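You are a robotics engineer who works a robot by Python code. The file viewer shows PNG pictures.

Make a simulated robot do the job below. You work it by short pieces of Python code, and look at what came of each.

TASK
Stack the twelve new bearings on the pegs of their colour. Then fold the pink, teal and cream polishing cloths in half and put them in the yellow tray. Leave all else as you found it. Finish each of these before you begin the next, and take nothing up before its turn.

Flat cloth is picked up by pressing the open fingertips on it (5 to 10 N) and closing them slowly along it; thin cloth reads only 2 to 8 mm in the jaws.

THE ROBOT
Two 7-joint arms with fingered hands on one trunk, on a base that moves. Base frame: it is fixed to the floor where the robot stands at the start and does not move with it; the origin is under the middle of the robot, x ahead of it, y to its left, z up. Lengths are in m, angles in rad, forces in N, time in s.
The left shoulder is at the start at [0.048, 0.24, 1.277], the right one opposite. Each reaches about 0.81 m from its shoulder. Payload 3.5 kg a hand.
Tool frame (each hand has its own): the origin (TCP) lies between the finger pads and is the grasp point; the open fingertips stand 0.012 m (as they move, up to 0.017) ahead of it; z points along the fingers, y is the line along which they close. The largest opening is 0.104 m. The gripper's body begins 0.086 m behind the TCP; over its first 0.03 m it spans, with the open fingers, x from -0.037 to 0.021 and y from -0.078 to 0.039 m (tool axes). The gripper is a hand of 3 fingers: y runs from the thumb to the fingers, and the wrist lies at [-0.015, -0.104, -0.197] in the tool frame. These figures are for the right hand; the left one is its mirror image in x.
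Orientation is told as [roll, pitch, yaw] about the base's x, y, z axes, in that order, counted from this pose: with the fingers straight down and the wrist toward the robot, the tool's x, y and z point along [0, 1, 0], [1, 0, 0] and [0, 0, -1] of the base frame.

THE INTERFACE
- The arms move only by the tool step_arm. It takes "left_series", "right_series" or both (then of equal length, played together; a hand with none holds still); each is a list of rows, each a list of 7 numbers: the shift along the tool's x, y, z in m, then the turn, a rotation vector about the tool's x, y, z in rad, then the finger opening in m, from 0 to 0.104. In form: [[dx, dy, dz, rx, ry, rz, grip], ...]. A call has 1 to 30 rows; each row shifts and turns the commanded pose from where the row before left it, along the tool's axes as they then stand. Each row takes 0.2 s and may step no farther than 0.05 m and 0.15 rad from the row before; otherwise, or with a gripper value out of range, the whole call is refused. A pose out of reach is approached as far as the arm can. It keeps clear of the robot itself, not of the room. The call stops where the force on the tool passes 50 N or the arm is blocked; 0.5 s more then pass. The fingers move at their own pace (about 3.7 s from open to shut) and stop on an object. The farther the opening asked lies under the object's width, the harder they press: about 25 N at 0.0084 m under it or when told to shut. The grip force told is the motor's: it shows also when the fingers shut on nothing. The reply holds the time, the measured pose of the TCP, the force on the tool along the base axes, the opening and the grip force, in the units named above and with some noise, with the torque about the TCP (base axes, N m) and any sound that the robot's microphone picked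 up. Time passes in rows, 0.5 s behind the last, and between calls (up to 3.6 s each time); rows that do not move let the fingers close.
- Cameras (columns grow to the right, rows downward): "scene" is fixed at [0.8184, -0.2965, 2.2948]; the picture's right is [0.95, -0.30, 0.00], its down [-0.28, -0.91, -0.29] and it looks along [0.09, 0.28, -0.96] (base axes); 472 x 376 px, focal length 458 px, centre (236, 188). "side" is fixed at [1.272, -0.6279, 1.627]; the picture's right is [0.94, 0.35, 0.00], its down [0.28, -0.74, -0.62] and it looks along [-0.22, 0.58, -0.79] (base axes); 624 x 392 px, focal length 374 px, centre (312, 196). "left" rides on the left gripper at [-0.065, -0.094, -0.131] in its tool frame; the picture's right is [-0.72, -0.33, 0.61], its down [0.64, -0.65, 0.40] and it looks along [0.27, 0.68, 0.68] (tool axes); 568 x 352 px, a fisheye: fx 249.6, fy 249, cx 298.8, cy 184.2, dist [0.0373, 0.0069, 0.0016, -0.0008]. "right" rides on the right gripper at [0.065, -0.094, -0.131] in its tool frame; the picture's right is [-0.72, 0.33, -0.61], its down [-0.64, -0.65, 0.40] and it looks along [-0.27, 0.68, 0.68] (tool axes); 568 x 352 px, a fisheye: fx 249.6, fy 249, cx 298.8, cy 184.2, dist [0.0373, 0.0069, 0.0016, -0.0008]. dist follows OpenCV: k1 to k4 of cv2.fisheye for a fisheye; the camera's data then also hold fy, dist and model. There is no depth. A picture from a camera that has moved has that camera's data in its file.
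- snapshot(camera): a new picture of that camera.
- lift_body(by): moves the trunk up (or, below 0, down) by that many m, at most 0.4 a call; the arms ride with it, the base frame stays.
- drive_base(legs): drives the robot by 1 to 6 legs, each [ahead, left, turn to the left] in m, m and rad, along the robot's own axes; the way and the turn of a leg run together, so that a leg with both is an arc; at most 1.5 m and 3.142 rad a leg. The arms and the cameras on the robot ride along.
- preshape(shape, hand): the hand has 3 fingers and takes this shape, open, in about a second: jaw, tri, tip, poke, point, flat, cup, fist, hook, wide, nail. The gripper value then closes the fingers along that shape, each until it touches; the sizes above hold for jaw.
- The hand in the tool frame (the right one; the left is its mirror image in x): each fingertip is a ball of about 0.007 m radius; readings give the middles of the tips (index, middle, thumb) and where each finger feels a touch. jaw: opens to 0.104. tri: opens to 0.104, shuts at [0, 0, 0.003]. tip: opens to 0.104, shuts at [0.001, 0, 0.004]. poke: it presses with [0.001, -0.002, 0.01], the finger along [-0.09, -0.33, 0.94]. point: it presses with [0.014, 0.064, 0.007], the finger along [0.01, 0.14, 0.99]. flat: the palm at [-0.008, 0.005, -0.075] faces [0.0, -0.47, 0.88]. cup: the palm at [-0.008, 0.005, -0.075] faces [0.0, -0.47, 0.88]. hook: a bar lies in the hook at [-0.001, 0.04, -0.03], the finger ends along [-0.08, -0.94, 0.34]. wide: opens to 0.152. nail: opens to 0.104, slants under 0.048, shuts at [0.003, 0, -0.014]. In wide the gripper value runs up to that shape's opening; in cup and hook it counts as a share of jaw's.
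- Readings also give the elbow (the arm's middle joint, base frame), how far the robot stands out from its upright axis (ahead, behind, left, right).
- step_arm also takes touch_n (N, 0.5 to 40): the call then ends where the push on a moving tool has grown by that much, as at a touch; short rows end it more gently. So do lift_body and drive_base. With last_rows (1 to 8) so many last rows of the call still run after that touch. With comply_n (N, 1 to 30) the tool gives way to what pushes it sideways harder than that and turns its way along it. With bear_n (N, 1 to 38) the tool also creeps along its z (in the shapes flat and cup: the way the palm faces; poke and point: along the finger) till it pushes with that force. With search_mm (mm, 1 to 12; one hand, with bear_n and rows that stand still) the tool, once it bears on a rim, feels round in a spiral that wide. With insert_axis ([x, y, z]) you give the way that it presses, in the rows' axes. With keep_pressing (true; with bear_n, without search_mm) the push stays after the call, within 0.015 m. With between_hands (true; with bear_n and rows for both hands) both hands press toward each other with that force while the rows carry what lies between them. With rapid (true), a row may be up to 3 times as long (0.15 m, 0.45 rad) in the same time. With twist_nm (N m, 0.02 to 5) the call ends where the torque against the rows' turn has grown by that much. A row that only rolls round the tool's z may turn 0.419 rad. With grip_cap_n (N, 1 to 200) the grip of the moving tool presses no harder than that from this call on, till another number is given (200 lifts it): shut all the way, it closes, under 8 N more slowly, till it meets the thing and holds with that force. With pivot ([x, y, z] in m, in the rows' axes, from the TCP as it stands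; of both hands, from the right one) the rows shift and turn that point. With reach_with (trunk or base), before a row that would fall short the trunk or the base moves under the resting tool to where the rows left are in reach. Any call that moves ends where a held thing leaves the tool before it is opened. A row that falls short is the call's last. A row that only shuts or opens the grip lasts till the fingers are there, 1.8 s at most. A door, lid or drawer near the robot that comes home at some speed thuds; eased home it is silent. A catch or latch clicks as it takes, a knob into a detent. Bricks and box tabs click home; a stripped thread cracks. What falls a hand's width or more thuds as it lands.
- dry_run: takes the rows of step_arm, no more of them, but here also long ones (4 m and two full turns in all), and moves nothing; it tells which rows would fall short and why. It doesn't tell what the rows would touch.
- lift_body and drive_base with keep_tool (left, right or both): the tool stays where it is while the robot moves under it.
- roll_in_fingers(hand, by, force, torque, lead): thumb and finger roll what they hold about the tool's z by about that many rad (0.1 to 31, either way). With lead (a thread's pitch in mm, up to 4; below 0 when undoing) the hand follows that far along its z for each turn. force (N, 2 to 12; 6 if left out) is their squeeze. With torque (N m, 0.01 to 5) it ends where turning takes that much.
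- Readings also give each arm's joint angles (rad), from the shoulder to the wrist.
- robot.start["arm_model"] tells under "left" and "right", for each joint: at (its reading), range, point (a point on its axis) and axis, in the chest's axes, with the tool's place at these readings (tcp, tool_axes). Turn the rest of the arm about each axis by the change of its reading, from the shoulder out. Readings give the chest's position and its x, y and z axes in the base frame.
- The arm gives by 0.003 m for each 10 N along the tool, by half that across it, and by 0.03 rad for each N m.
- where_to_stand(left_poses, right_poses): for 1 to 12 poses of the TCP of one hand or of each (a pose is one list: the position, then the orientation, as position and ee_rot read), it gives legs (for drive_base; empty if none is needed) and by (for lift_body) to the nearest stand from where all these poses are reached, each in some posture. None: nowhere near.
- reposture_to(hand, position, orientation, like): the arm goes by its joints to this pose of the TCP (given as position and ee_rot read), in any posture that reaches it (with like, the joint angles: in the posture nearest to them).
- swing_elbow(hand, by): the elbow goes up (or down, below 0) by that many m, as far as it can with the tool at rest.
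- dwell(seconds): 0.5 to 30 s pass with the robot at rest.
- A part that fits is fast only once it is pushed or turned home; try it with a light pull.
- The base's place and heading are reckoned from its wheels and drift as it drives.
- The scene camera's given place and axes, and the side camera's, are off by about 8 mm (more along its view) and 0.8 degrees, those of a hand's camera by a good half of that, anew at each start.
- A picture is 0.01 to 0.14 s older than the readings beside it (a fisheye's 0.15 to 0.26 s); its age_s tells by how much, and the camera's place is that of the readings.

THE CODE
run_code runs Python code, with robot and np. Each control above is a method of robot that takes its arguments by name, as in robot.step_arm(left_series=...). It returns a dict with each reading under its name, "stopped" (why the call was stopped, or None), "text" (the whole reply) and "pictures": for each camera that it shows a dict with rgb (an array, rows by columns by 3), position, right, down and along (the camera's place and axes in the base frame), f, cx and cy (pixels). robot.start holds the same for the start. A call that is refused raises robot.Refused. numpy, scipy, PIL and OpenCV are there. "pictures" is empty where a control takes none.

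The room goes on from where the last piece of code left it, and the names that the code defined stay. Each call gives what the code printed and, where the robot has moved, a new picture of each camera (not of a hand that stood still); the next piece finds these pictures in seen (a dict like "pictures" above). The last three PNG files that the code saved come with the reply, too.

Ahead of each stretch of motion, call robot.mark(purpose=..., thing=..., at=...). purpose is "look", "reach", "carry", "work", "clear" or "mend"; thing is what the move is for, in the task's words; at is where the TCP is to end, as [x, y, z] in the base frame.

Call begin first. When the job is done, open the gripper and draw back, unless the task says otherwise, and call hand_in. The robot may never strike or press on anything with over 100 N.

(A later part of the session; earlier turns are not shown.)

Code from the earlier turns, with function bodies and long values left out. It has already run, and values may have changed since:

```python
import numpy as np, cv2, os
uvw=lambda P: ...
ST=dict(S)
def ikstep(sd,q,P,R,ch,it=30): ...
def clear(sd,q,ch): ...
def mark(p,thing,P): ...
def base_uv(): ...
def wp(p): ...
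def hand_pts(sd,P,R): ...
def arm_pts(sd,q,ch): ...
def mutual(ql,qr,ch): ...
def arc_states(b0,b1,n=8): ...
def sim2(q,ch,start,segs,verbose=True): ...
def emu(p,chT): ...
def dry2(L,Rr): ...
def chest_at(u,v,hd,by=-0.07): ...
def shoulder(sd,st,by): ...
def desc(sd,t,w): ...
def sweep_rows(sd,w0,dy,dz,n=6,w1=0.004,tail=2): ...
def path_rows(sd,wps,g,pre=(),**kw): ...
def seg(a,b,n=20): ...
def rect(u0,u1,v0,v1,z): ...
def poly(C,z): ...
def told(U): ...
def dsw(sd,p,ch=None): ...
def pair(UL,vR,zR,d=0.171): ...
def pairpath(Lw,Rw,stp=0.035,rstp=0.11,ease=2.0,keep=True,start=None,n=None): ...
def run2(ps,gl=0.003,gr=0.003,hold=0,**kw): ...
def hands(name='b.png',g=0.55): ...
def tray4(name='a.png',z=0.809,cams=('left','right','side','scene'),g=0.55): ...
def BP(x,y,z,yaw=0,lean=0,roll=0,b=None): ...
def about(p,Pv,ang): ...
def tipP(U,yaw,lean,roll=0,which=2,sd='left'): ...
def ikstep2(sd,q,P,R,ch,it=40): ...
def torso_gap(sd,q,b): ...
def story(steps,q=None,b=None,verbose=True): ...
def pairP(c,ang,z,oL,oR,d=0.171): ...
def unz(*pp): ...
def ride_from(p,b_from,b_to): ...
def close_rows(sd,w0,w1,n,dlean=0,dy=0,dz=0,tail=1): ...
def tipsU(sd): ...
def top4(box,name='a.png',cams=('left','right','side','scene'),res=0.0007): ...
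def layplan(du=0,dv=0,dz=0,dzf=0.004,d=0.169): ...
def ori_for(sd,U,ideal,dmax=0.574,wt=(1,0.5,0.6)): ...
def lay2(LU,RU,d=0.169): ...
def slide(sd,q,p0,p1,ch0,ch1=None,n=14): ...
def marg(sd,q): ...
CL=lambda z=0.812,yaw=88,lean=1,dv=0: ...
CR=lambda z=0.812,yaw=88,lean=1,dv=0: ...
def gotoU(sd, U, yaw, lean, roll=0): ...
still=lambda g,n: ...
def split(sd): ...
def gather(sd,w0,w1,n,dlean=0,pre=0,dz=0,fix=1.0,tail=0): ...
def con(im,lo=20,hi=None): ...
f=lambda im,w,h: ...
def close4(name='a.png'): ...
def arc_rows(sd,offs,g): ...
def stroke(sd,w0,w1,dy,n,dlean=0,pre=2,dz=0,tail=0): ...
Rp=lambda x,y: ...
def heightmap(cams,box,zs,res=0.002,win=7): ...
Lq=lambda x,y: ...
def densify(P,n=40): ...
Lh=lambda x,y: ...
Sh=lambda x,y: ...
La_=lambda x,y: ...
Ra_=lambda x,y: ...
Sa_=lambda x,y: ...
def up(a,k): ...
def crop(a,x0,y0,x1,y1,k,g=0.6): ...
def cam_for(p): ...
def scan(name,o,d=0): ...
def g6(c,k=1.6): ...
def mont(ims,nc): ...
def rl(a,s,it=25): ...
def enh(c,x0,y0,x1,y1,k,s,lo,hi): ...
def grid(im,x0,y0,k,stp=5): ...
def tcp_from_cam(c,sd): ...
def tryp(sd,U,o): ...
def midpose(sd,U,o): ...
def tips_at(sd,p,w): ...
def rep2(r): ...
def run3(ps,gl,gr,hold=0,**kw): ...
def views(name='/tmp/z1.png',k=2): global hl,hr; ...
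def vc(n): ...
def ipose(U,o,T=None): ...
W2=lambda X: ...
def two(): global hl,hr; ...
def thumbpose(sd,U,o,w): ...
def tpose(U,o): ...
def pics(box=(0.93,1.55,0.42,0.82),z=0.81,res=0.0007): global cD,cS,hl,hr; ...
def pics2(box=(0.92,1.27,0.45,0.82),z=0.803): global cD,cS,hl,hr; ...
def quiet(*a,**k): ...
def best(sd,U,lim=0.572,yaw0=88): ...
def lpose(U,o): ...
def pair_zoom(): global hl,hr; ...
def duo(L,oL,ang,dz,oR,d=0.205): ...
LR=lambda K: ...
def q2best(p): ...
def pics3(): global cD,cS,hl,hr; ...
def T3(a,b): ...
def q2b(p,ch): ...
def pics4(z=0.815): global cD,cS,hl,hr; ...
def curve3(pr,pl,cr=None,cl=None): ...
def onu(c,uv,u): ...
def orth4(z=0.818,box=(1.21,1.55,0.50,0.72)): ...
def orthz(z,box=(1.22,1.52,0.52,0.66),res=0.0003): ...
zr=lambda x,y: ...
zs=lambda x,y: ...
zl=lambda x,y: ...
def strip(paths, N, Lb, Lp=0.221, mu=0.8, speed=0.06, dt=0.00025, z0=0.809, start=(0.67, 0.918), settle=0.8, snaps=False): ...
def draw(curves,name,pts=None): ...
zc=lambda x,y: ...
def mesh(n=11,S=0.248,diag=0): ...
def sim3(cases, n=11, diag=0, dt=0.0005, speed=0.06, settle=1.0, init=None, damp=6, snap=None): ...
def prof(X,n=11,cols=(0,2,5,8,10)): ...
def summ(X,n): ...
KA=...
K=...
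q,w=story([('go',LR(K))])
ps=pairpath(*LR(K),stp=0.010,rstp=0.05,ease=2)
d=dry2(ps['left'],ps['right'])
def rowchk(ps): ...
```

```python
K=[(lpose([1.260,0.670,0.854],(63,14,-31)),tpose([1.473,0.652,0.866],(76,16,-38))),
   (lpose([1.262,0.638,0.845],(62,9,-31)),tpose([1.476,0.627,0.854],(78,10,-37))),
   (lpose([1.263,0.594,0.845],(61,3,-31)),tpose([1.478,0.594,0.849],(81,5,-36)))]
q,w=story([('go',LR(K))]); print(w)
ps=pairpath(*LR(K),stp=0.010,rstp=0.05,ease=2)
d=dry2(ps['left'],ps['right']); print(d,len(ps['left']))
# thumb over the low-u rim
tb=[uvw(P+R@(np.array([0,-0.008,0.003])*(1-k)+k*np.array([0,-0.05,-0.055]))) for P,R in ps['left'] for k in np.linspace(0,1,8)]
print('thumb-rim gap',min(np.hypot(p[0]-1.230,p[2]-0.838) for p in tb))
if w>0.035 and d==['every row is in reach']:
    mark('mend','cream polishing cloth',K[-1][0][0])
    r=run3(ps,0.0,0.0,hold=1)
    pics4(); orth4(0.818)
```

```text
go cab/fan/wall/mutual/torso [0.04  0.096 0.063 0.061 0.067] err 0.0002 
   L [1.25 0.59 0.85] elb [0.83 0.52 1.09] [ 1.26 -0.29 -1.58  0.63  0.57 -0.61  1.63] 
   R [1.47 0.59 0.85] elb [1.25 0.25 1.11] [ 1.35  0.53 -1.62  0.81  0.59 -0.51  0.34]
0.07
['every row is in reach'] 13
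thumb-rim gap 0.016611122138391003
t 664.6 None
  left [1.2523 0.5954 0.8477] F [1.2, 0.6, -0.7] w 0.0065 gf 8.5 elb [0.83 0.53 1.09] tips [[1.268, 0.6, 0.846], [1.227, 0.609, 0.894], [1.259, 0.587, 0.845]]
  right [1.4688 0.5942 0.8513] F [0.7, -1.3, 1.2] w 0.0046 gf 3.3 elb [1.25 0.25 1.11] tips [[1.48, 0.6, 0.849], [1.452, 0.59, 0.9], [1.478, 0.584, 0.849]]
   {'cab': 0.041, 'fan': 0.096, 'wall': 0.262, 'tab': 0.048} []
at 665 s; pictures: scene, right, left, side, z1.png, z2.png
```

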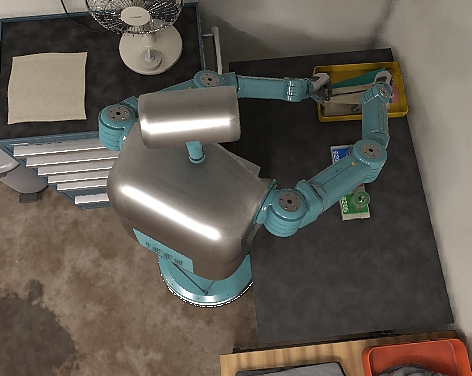

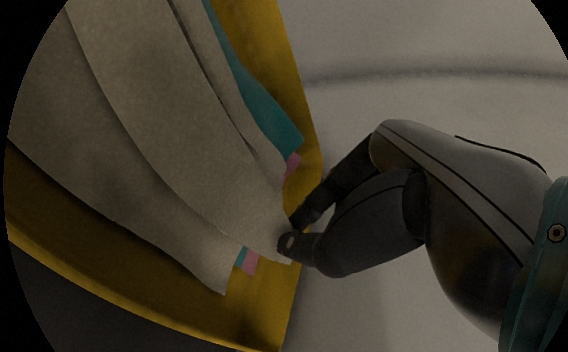

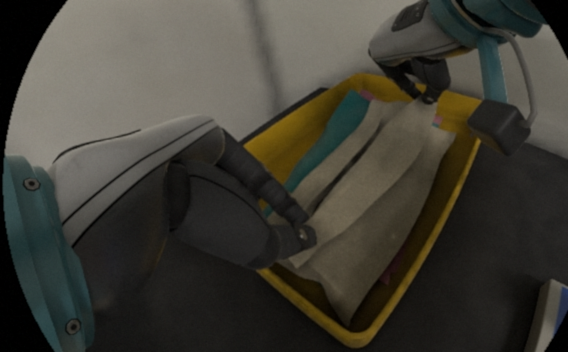

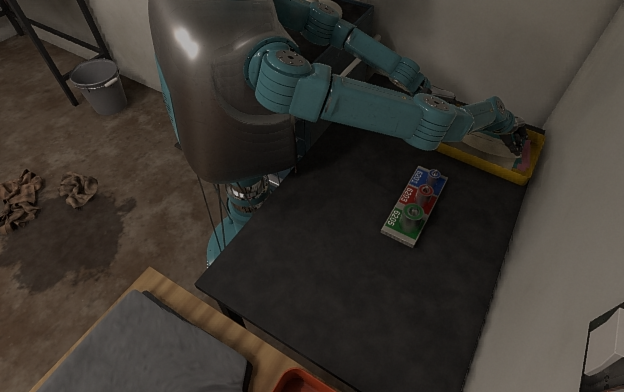

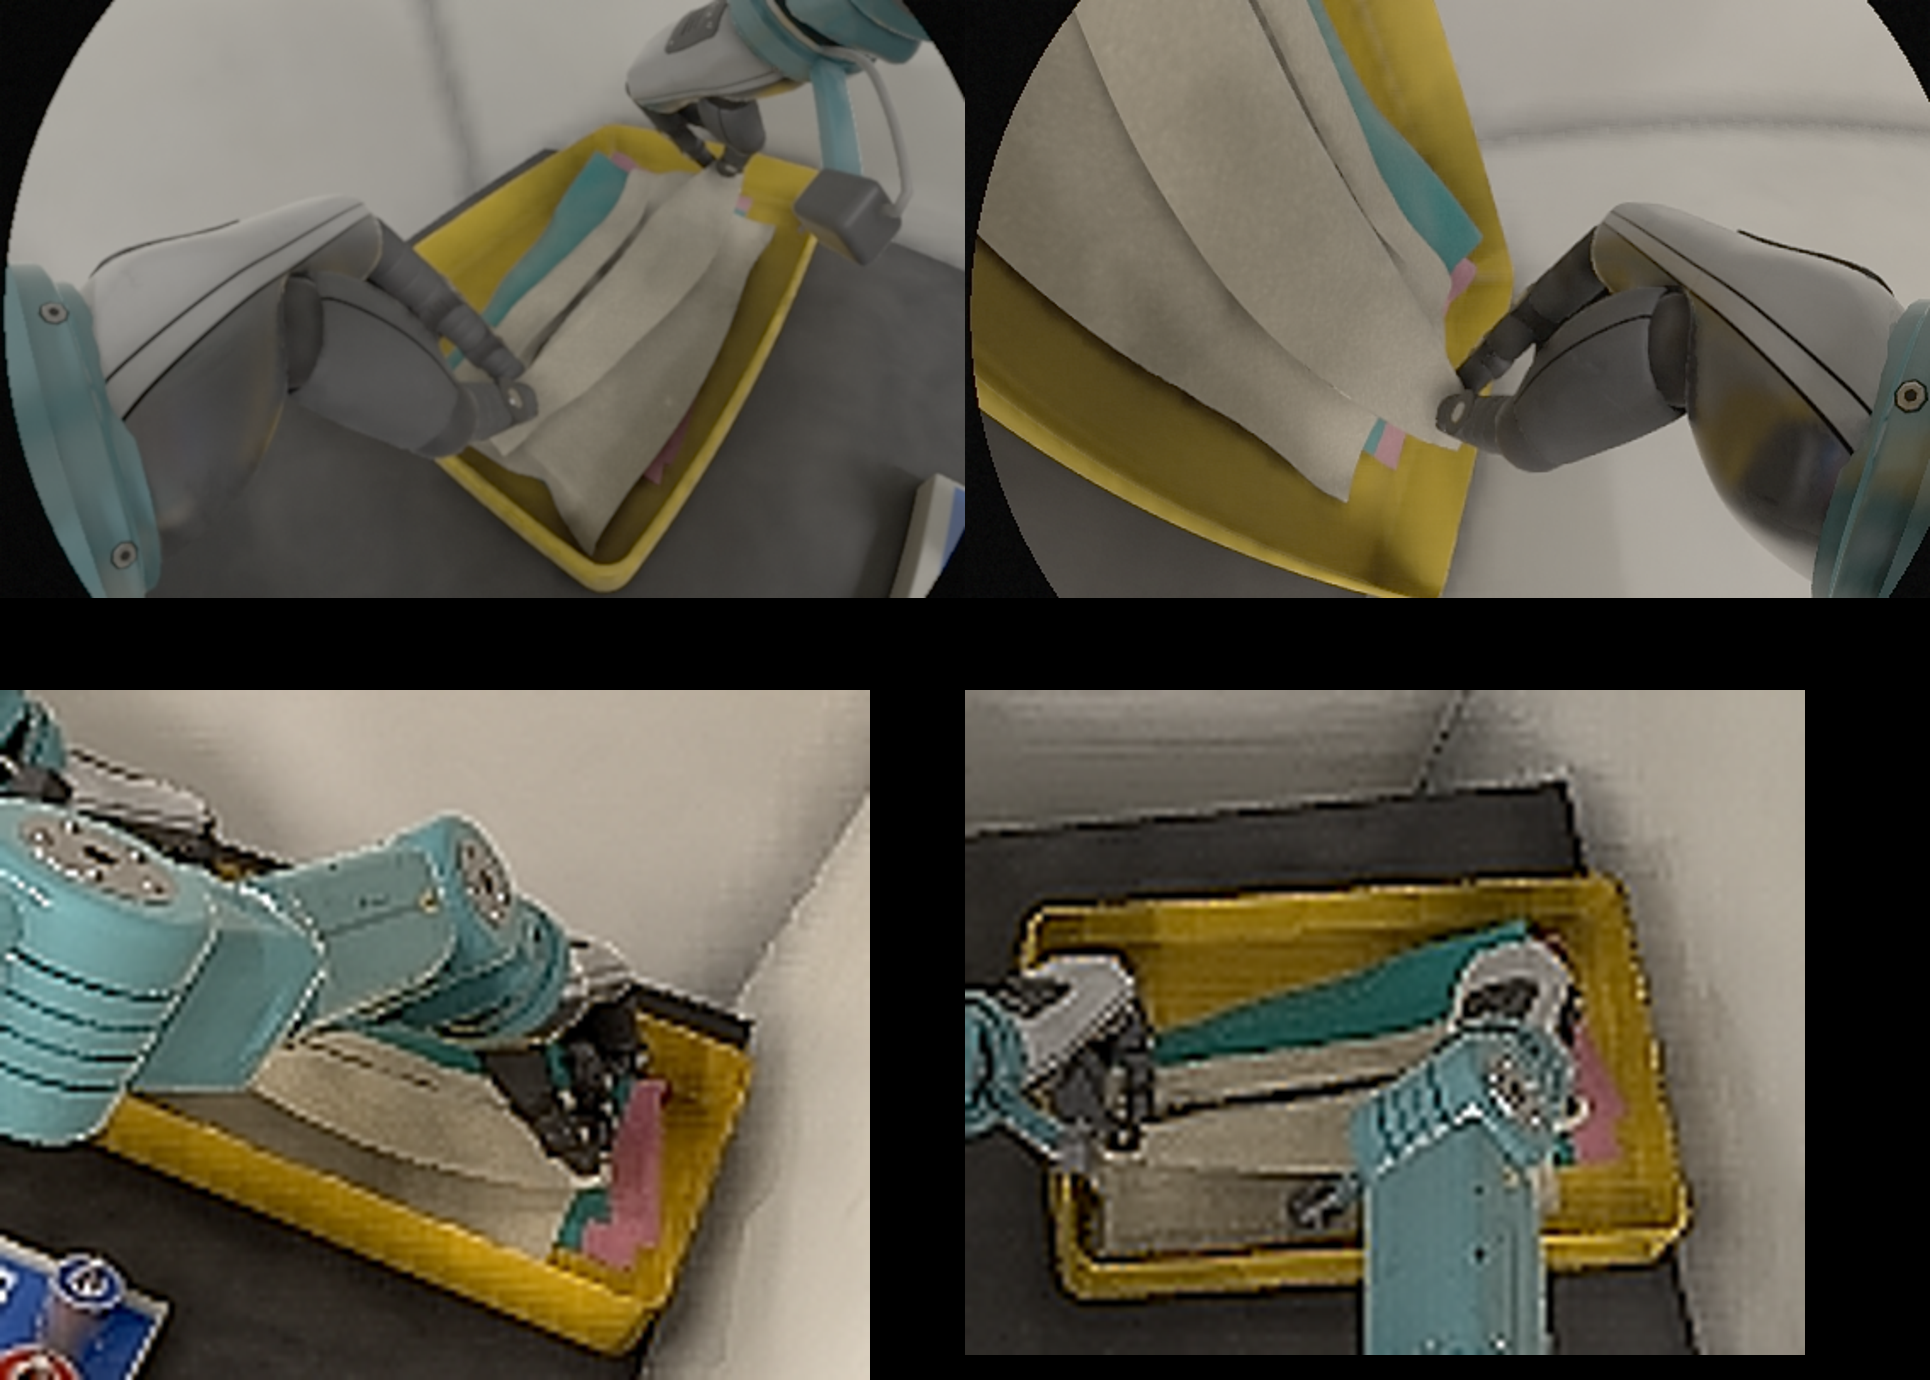

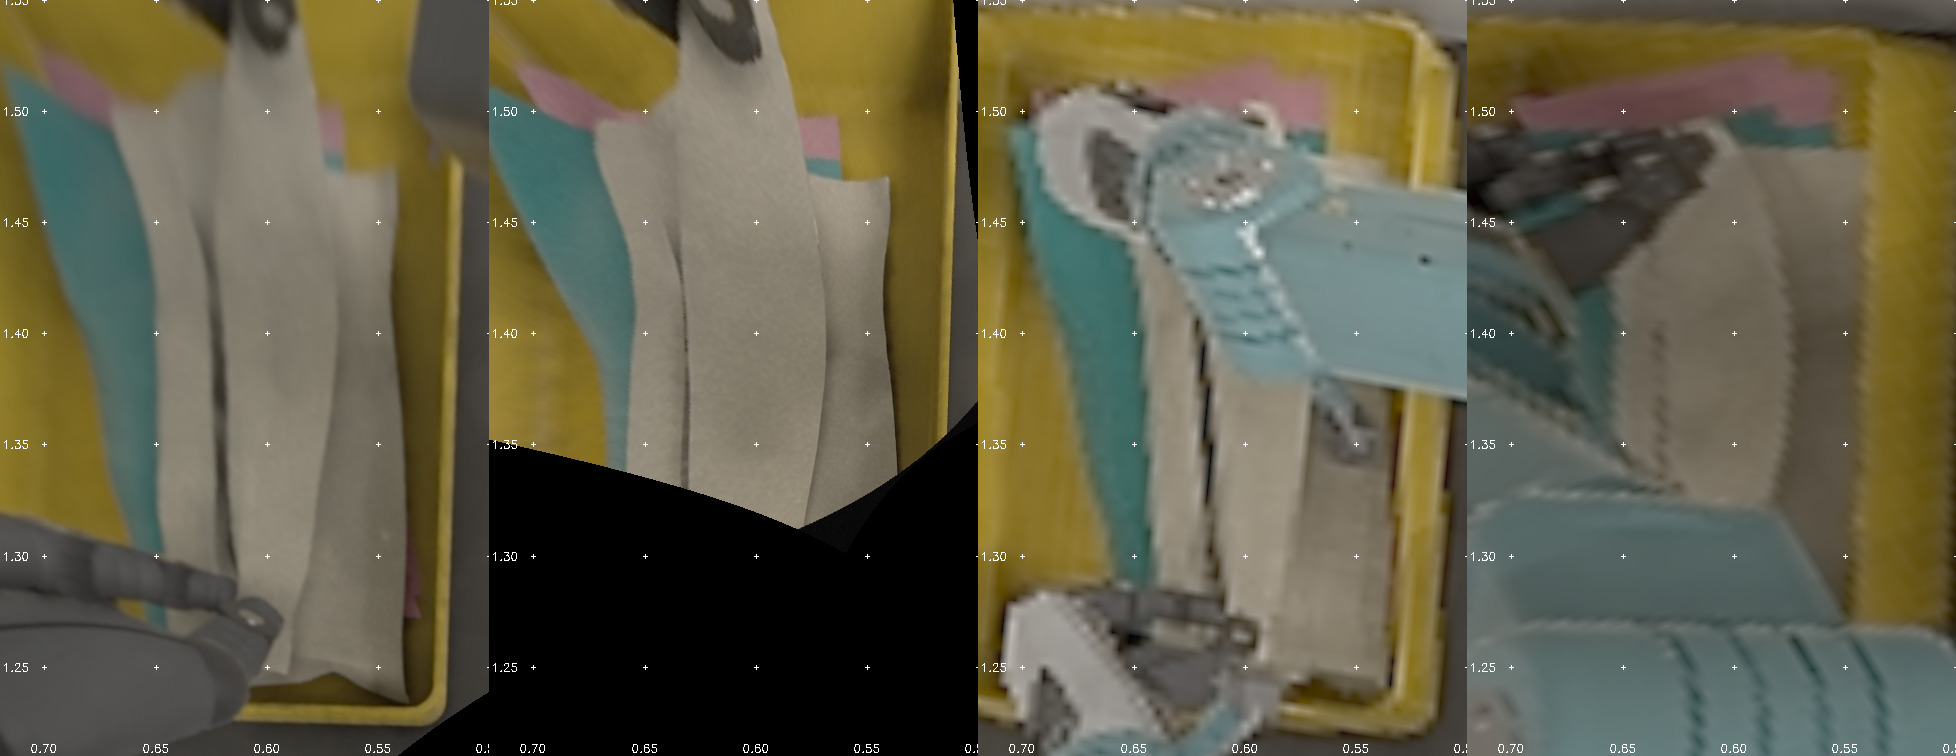

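```python
K=[(lpose([1.263,0.578,0.845],(60.5,1.5,-31)),tpose([1.478,0.580,0.848],(82,3.5,-35.5))),
   (lpose([1.263,0.561,0.843],(60,0,-31)),tpose([1.478,0.567,0.844],(83,2,-35)))]
q,w=story([('go',LR(K))]); print(w)
ps=pairpath(*LR(K),stp=0.008,rstp=0.05,ease=2)
d=dry2(ps['left'],ps['right']); print(d,len(ps['left']))
P,R=ps['right'][-1]; print('R cam',uvw(P+R@np.array([0.065,-0.094,-0.131])).round(3))
def rimgap(ps_):
    tb=[uvw(P+R@(np.array([0,-0.008,0.003])*(1-k)+k*np.array([0,-0.05,-0.055]))) for P,R in ps_ for k in np.linspace(0,1,12)]
    return min(min(np.hypot(p[0]-1.230,p[2]-0.838),np.hypot(p[1]-0.518,p[2]-0.838)) for p in tb)
print('thumb-rim gap',rimgap(ps['left']),rimgap(ps['right']))
if w>0.035 and d==['every row is in reach']:
    mark('mend','cream polishing cloth',K[-1][0][0])
    r=run3(ps,0.0,0.0,hold=1)
    pics4(); orth4(0.818)
```

```text
go cab/fan/wall/mutual/torso [0.042 0.1   0.063 0.081 0.069] err 0.0001 
   L [1.25 0.56 0.85] elb [0.83 0.52 1.09] [ 1.26 -0.3  -1.61  0.7   0.61 -0.67  1.66] 
   R [1.47 0.57 0.85] elb [1.26 0.23 1.12] [ 1.38  0.63 -1.7   0.94  0.68 -0.51  0.3 ]
0.07200000000000001
['every row is in reach'] 7
R cam [1.329 0.488 0.913]
thumb-rim gap 0.018060984616290878 0.035366727038856995
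t 666.5 None
  left [1.2515 0.5621 0.8466] F [1.5, 0.7, -1.0] w 0.0065 gf 7.6 elb [0.83 0.53 1.08] tips [[1.267, 0.566, 0.845], [1.227, 0.578, 0.893], [1.258, 0.554, 0.844]]
  right [1.4672 0.5678 0.8472] F [0.8, -0.8, 1.2] w 0.0046 gf 3.4 elb [1.26 0.23 1.12] tips [[1.478, 0.574, 0.844], [1.451, 0.565, 0.897], [1.477, 0.558, 0.846]]
   {'cab': 0.038, 'fan': 0.094, 'wall': 0.261, 'tab': 0.052} []
at 667 s; pictures: scene, right, left, side, z1.png, z2.png
```

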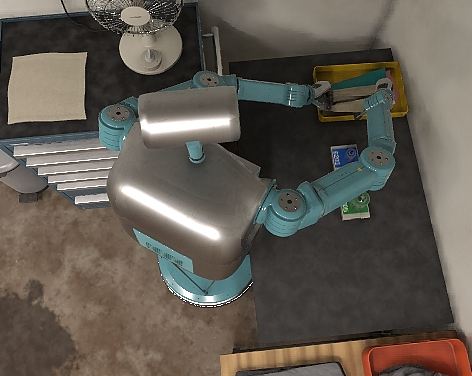

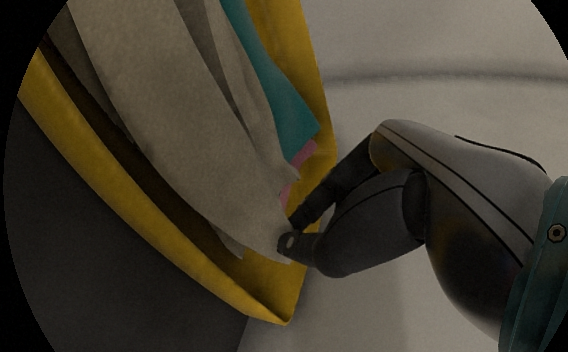

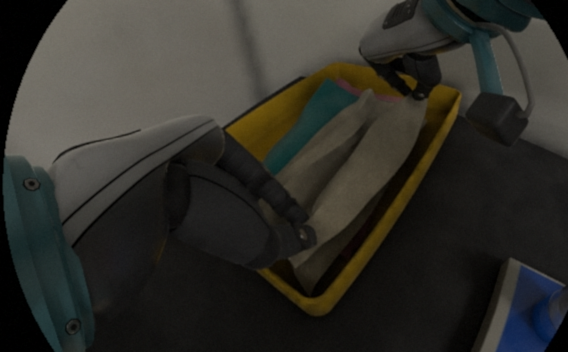

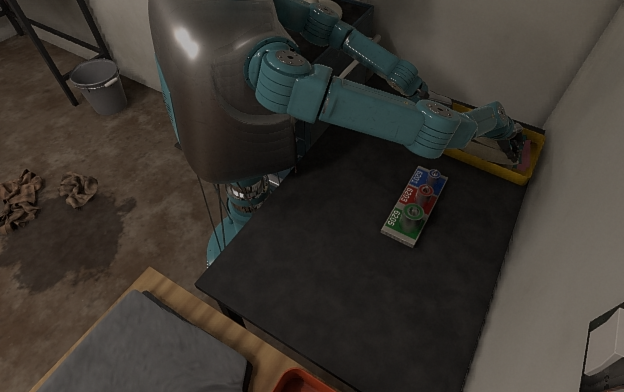

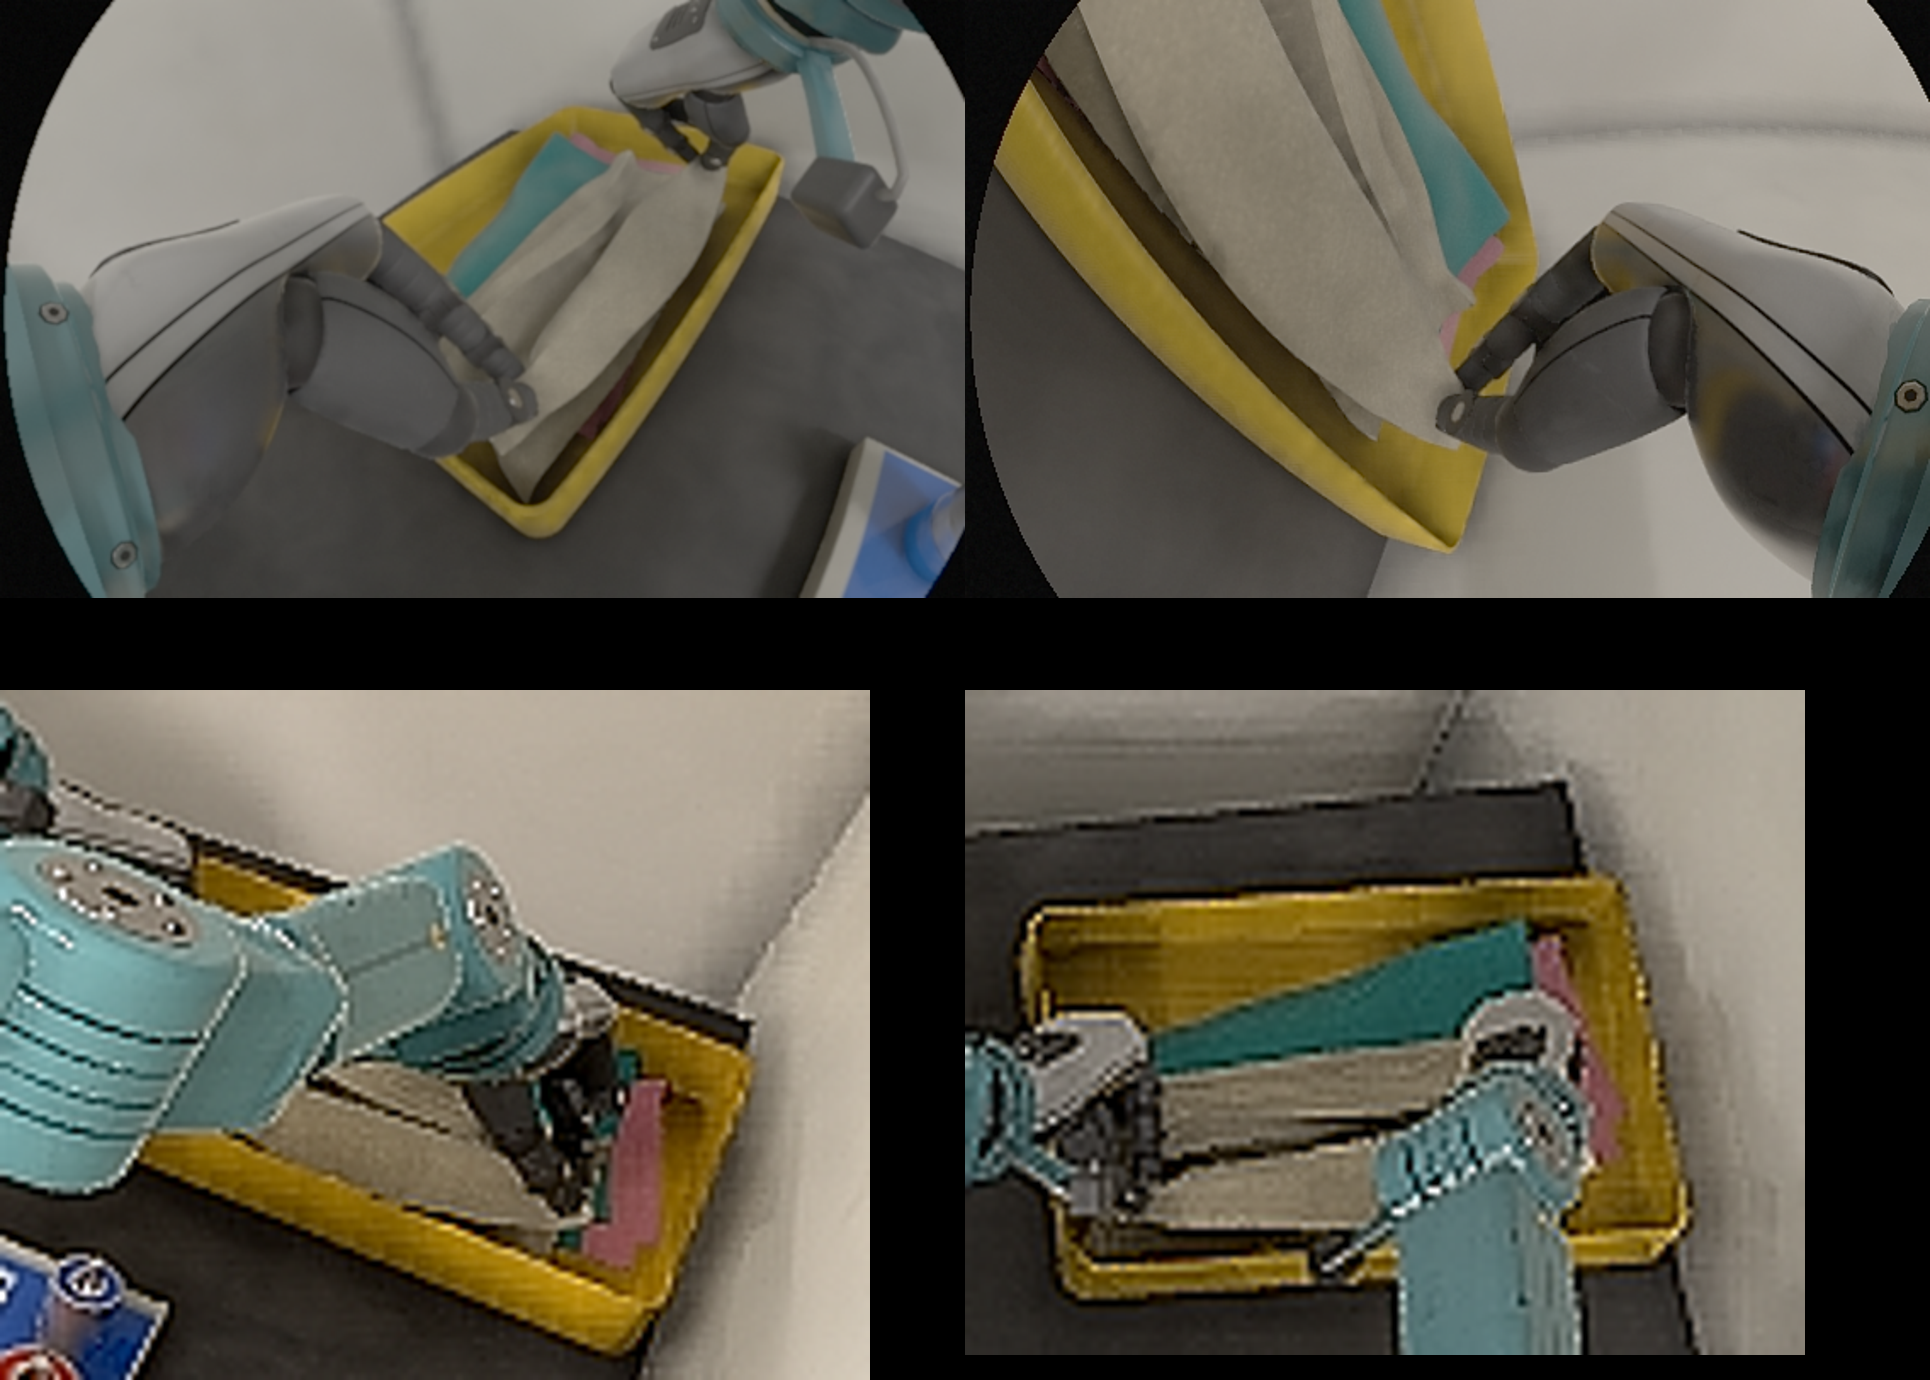

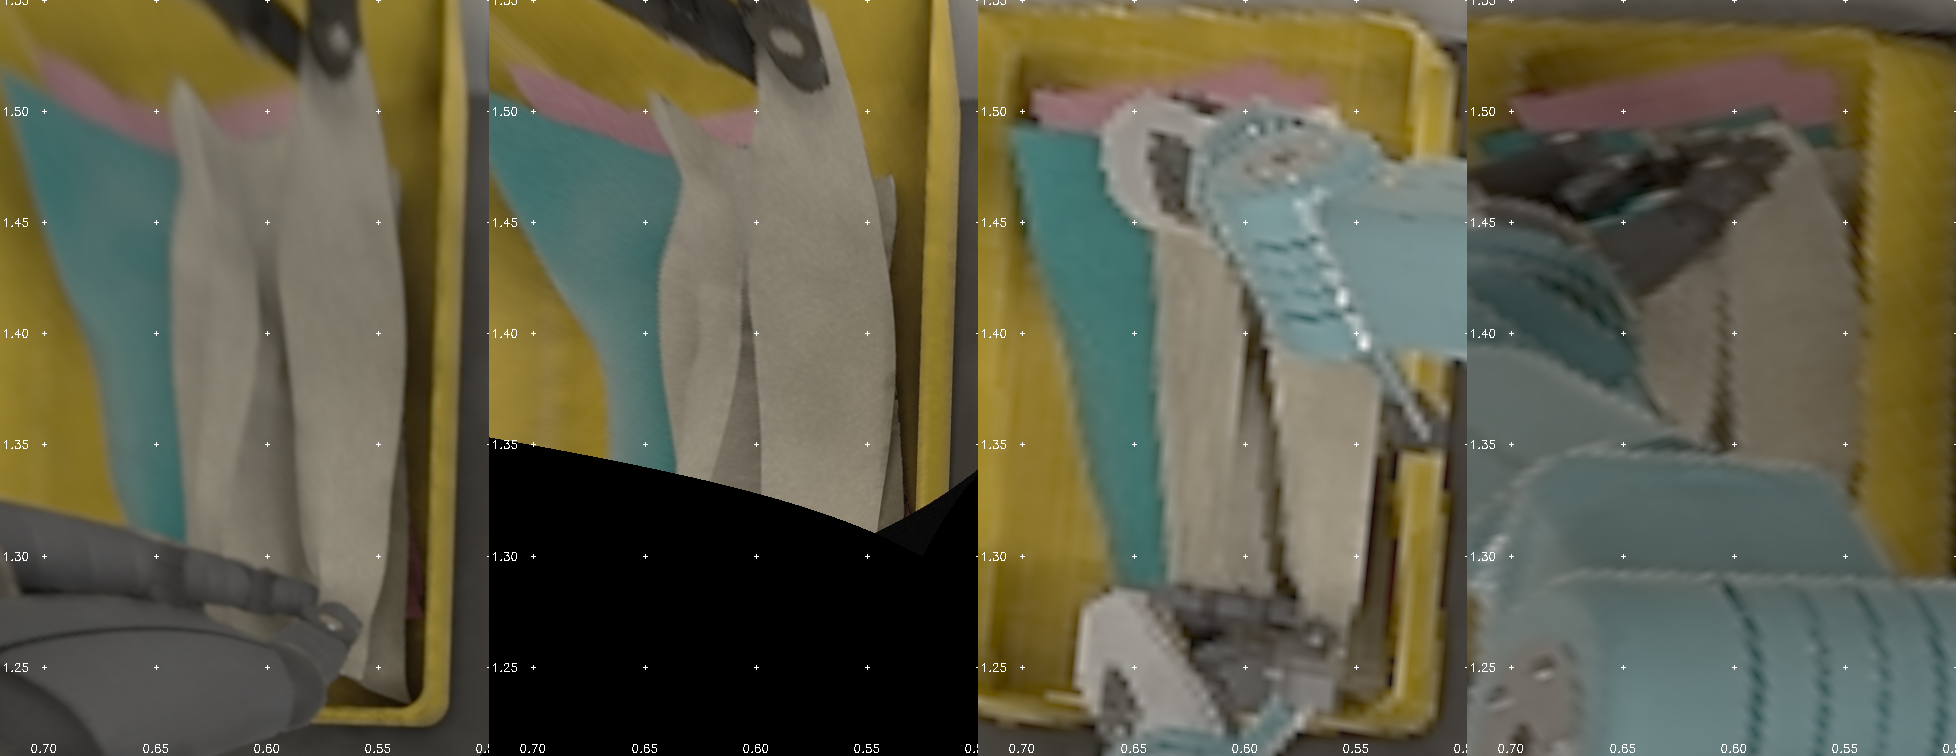

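```python
K=[(lpose([1.263,0.561,0.835],(60,-2,-30)),tpose([1.482,0.569,0.826],(84,1,-34)))]
q,w=story([('go',LR(K))]); print(w)
ps=pairpath(*LR(K),stp=0.006,rstp=0.05,ease=2)
d=dry2(ps['left'],ps['right']); print(d,len(ps['left'])); rowchk(ps)
P,R=ps['right'][-1]; print('R cam',uvw(P+R@np.array([0.065,-0.094,-0.131])).round(3))
print('thumb-rim gap',rimgap(ps['left']),rimgap(ps['right']))
for sd,p in zip(('left','right'),K[0]): print(sd,'y axis',(uvw(p[0]+p[1][:,1])-uvw(p[0])).round(2),'z axis',(uvw(p[0]+p[1][:,2])-uvw(p[0])).round(2))
```

```text
go cab/fan/wall/mutual/torso [0.042 0.101 0.061 0.085 0.062] err 0.0002 
   L [1.25 0.56 0.84] elb [0.84 0.51 1.09] [ 1.25 -0.34 -1.59  0.6   0.69 -0.65  1.56] 
   R [1.47 0.57 0.83] elb [1.25 0.24 1.11] [ 1.37  0.57 -1.72  0.8   0.82 -0.43  0.17]
0.07200000000000001
['every row is in reach'] 6
[1.251 0.562 0.846] dsw 0.563 e 0.0002 [-0.3   0.71  1.66] [1.468 0.568 0.846] dsw 0.543 e 0.0001 [0.63 0.93 0.29] cab 0.041
[1.252 0.562 0.844] dsw 0.564 e 0.0001 [-0.31  0.69  1.64] [1.468 0.568 0.843] dsw 0.545 e 0.0002 [0.62 0.91 0.27] cab 0.041
[1.252 0.562 0.842] dsw 0.566 e 0.0002 [-0.32  0.66  1.61] [1.47  0.569 0.838] dsw 0.548 e 0.0000 [0.6  0.87 0.24] cab 0.041
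[1.252 0.562 0.84 ] dsw 0.568 e 0.0002 [-0.33  0.63  1.59] [1.471 0.569 0.833] dsw 0.552 e 0.0000 [0.59 0.84 0.2 ] cab 0.042
[1.252 0.562 0.839] dsw 0.569 e 0.0001 [-0.34  0.61  1.57] [1.472 0.569 0.83 ] dsw 0.554 e 0.0000 [0.57 0.81 0.18] cab 0.042
[1.252 0.562 0.838] dsw 0.570 e 0.0000 [-0.35  0.6   1.56] [1.472 0.57  0.829] dsw 0.555 e 0.0001 [0.57 0.8  0.17] cab 0.042
R cam [1.336 0.488 0.899]
thumb-rim gap 0.013203775004444423 0.02592021477943554
left y axis [ 0.5   0.87 -0.03] z axis [ 0.42 -0.28 -0.87]
right y axis [0.1  0.99 0.02] z axis [ 0.56 -0.04 -0.83]
at 667 s; pictures: scene, side
```

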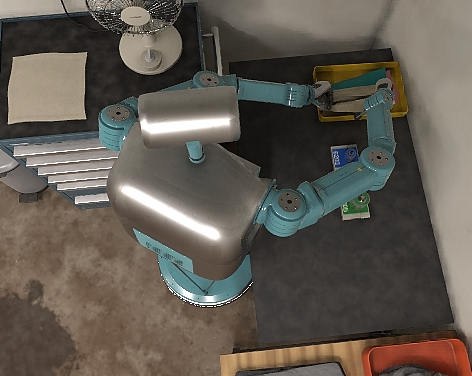

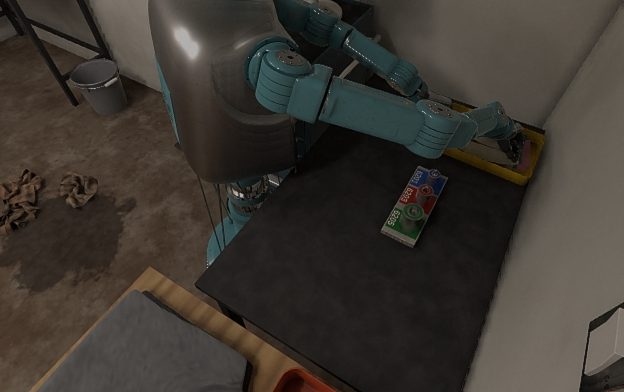

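```python
mark('mend','cream polishing cloth',K[-1][0][0])
r=run3(ps,0.0,0.0,hold=1)
pics4(); orth4(0.818)
```

```text
t 668.2 None
  left [1.2521 0.5626 0.8381] F [1.5, -0.2, -0.6] w 0.0065 gf 8.2 elb [0.84 0.51 1.08] tips [[1.268, 0.567, 0.836], [1.23, 0.579, 0.885], [1.259, 0.554, 0.836]]
  right [1.4727 0.5694 0.828 ] F [0.9, -1.4, 1.1] w 0.0046 gf 3.4 elb [1.25 0.24 1.11] tips [[1.484, 0.575, 0.825], [1.458, 0.567, 0.878], [1.483, 0.559, 0.827]]
   {'cab': 0.04, 'fan': 0.11, 'wall': 0.26, 'tab': 0.05} []
at 668 s; pictures: scene, right, left, side, z1.png, z2.png
```

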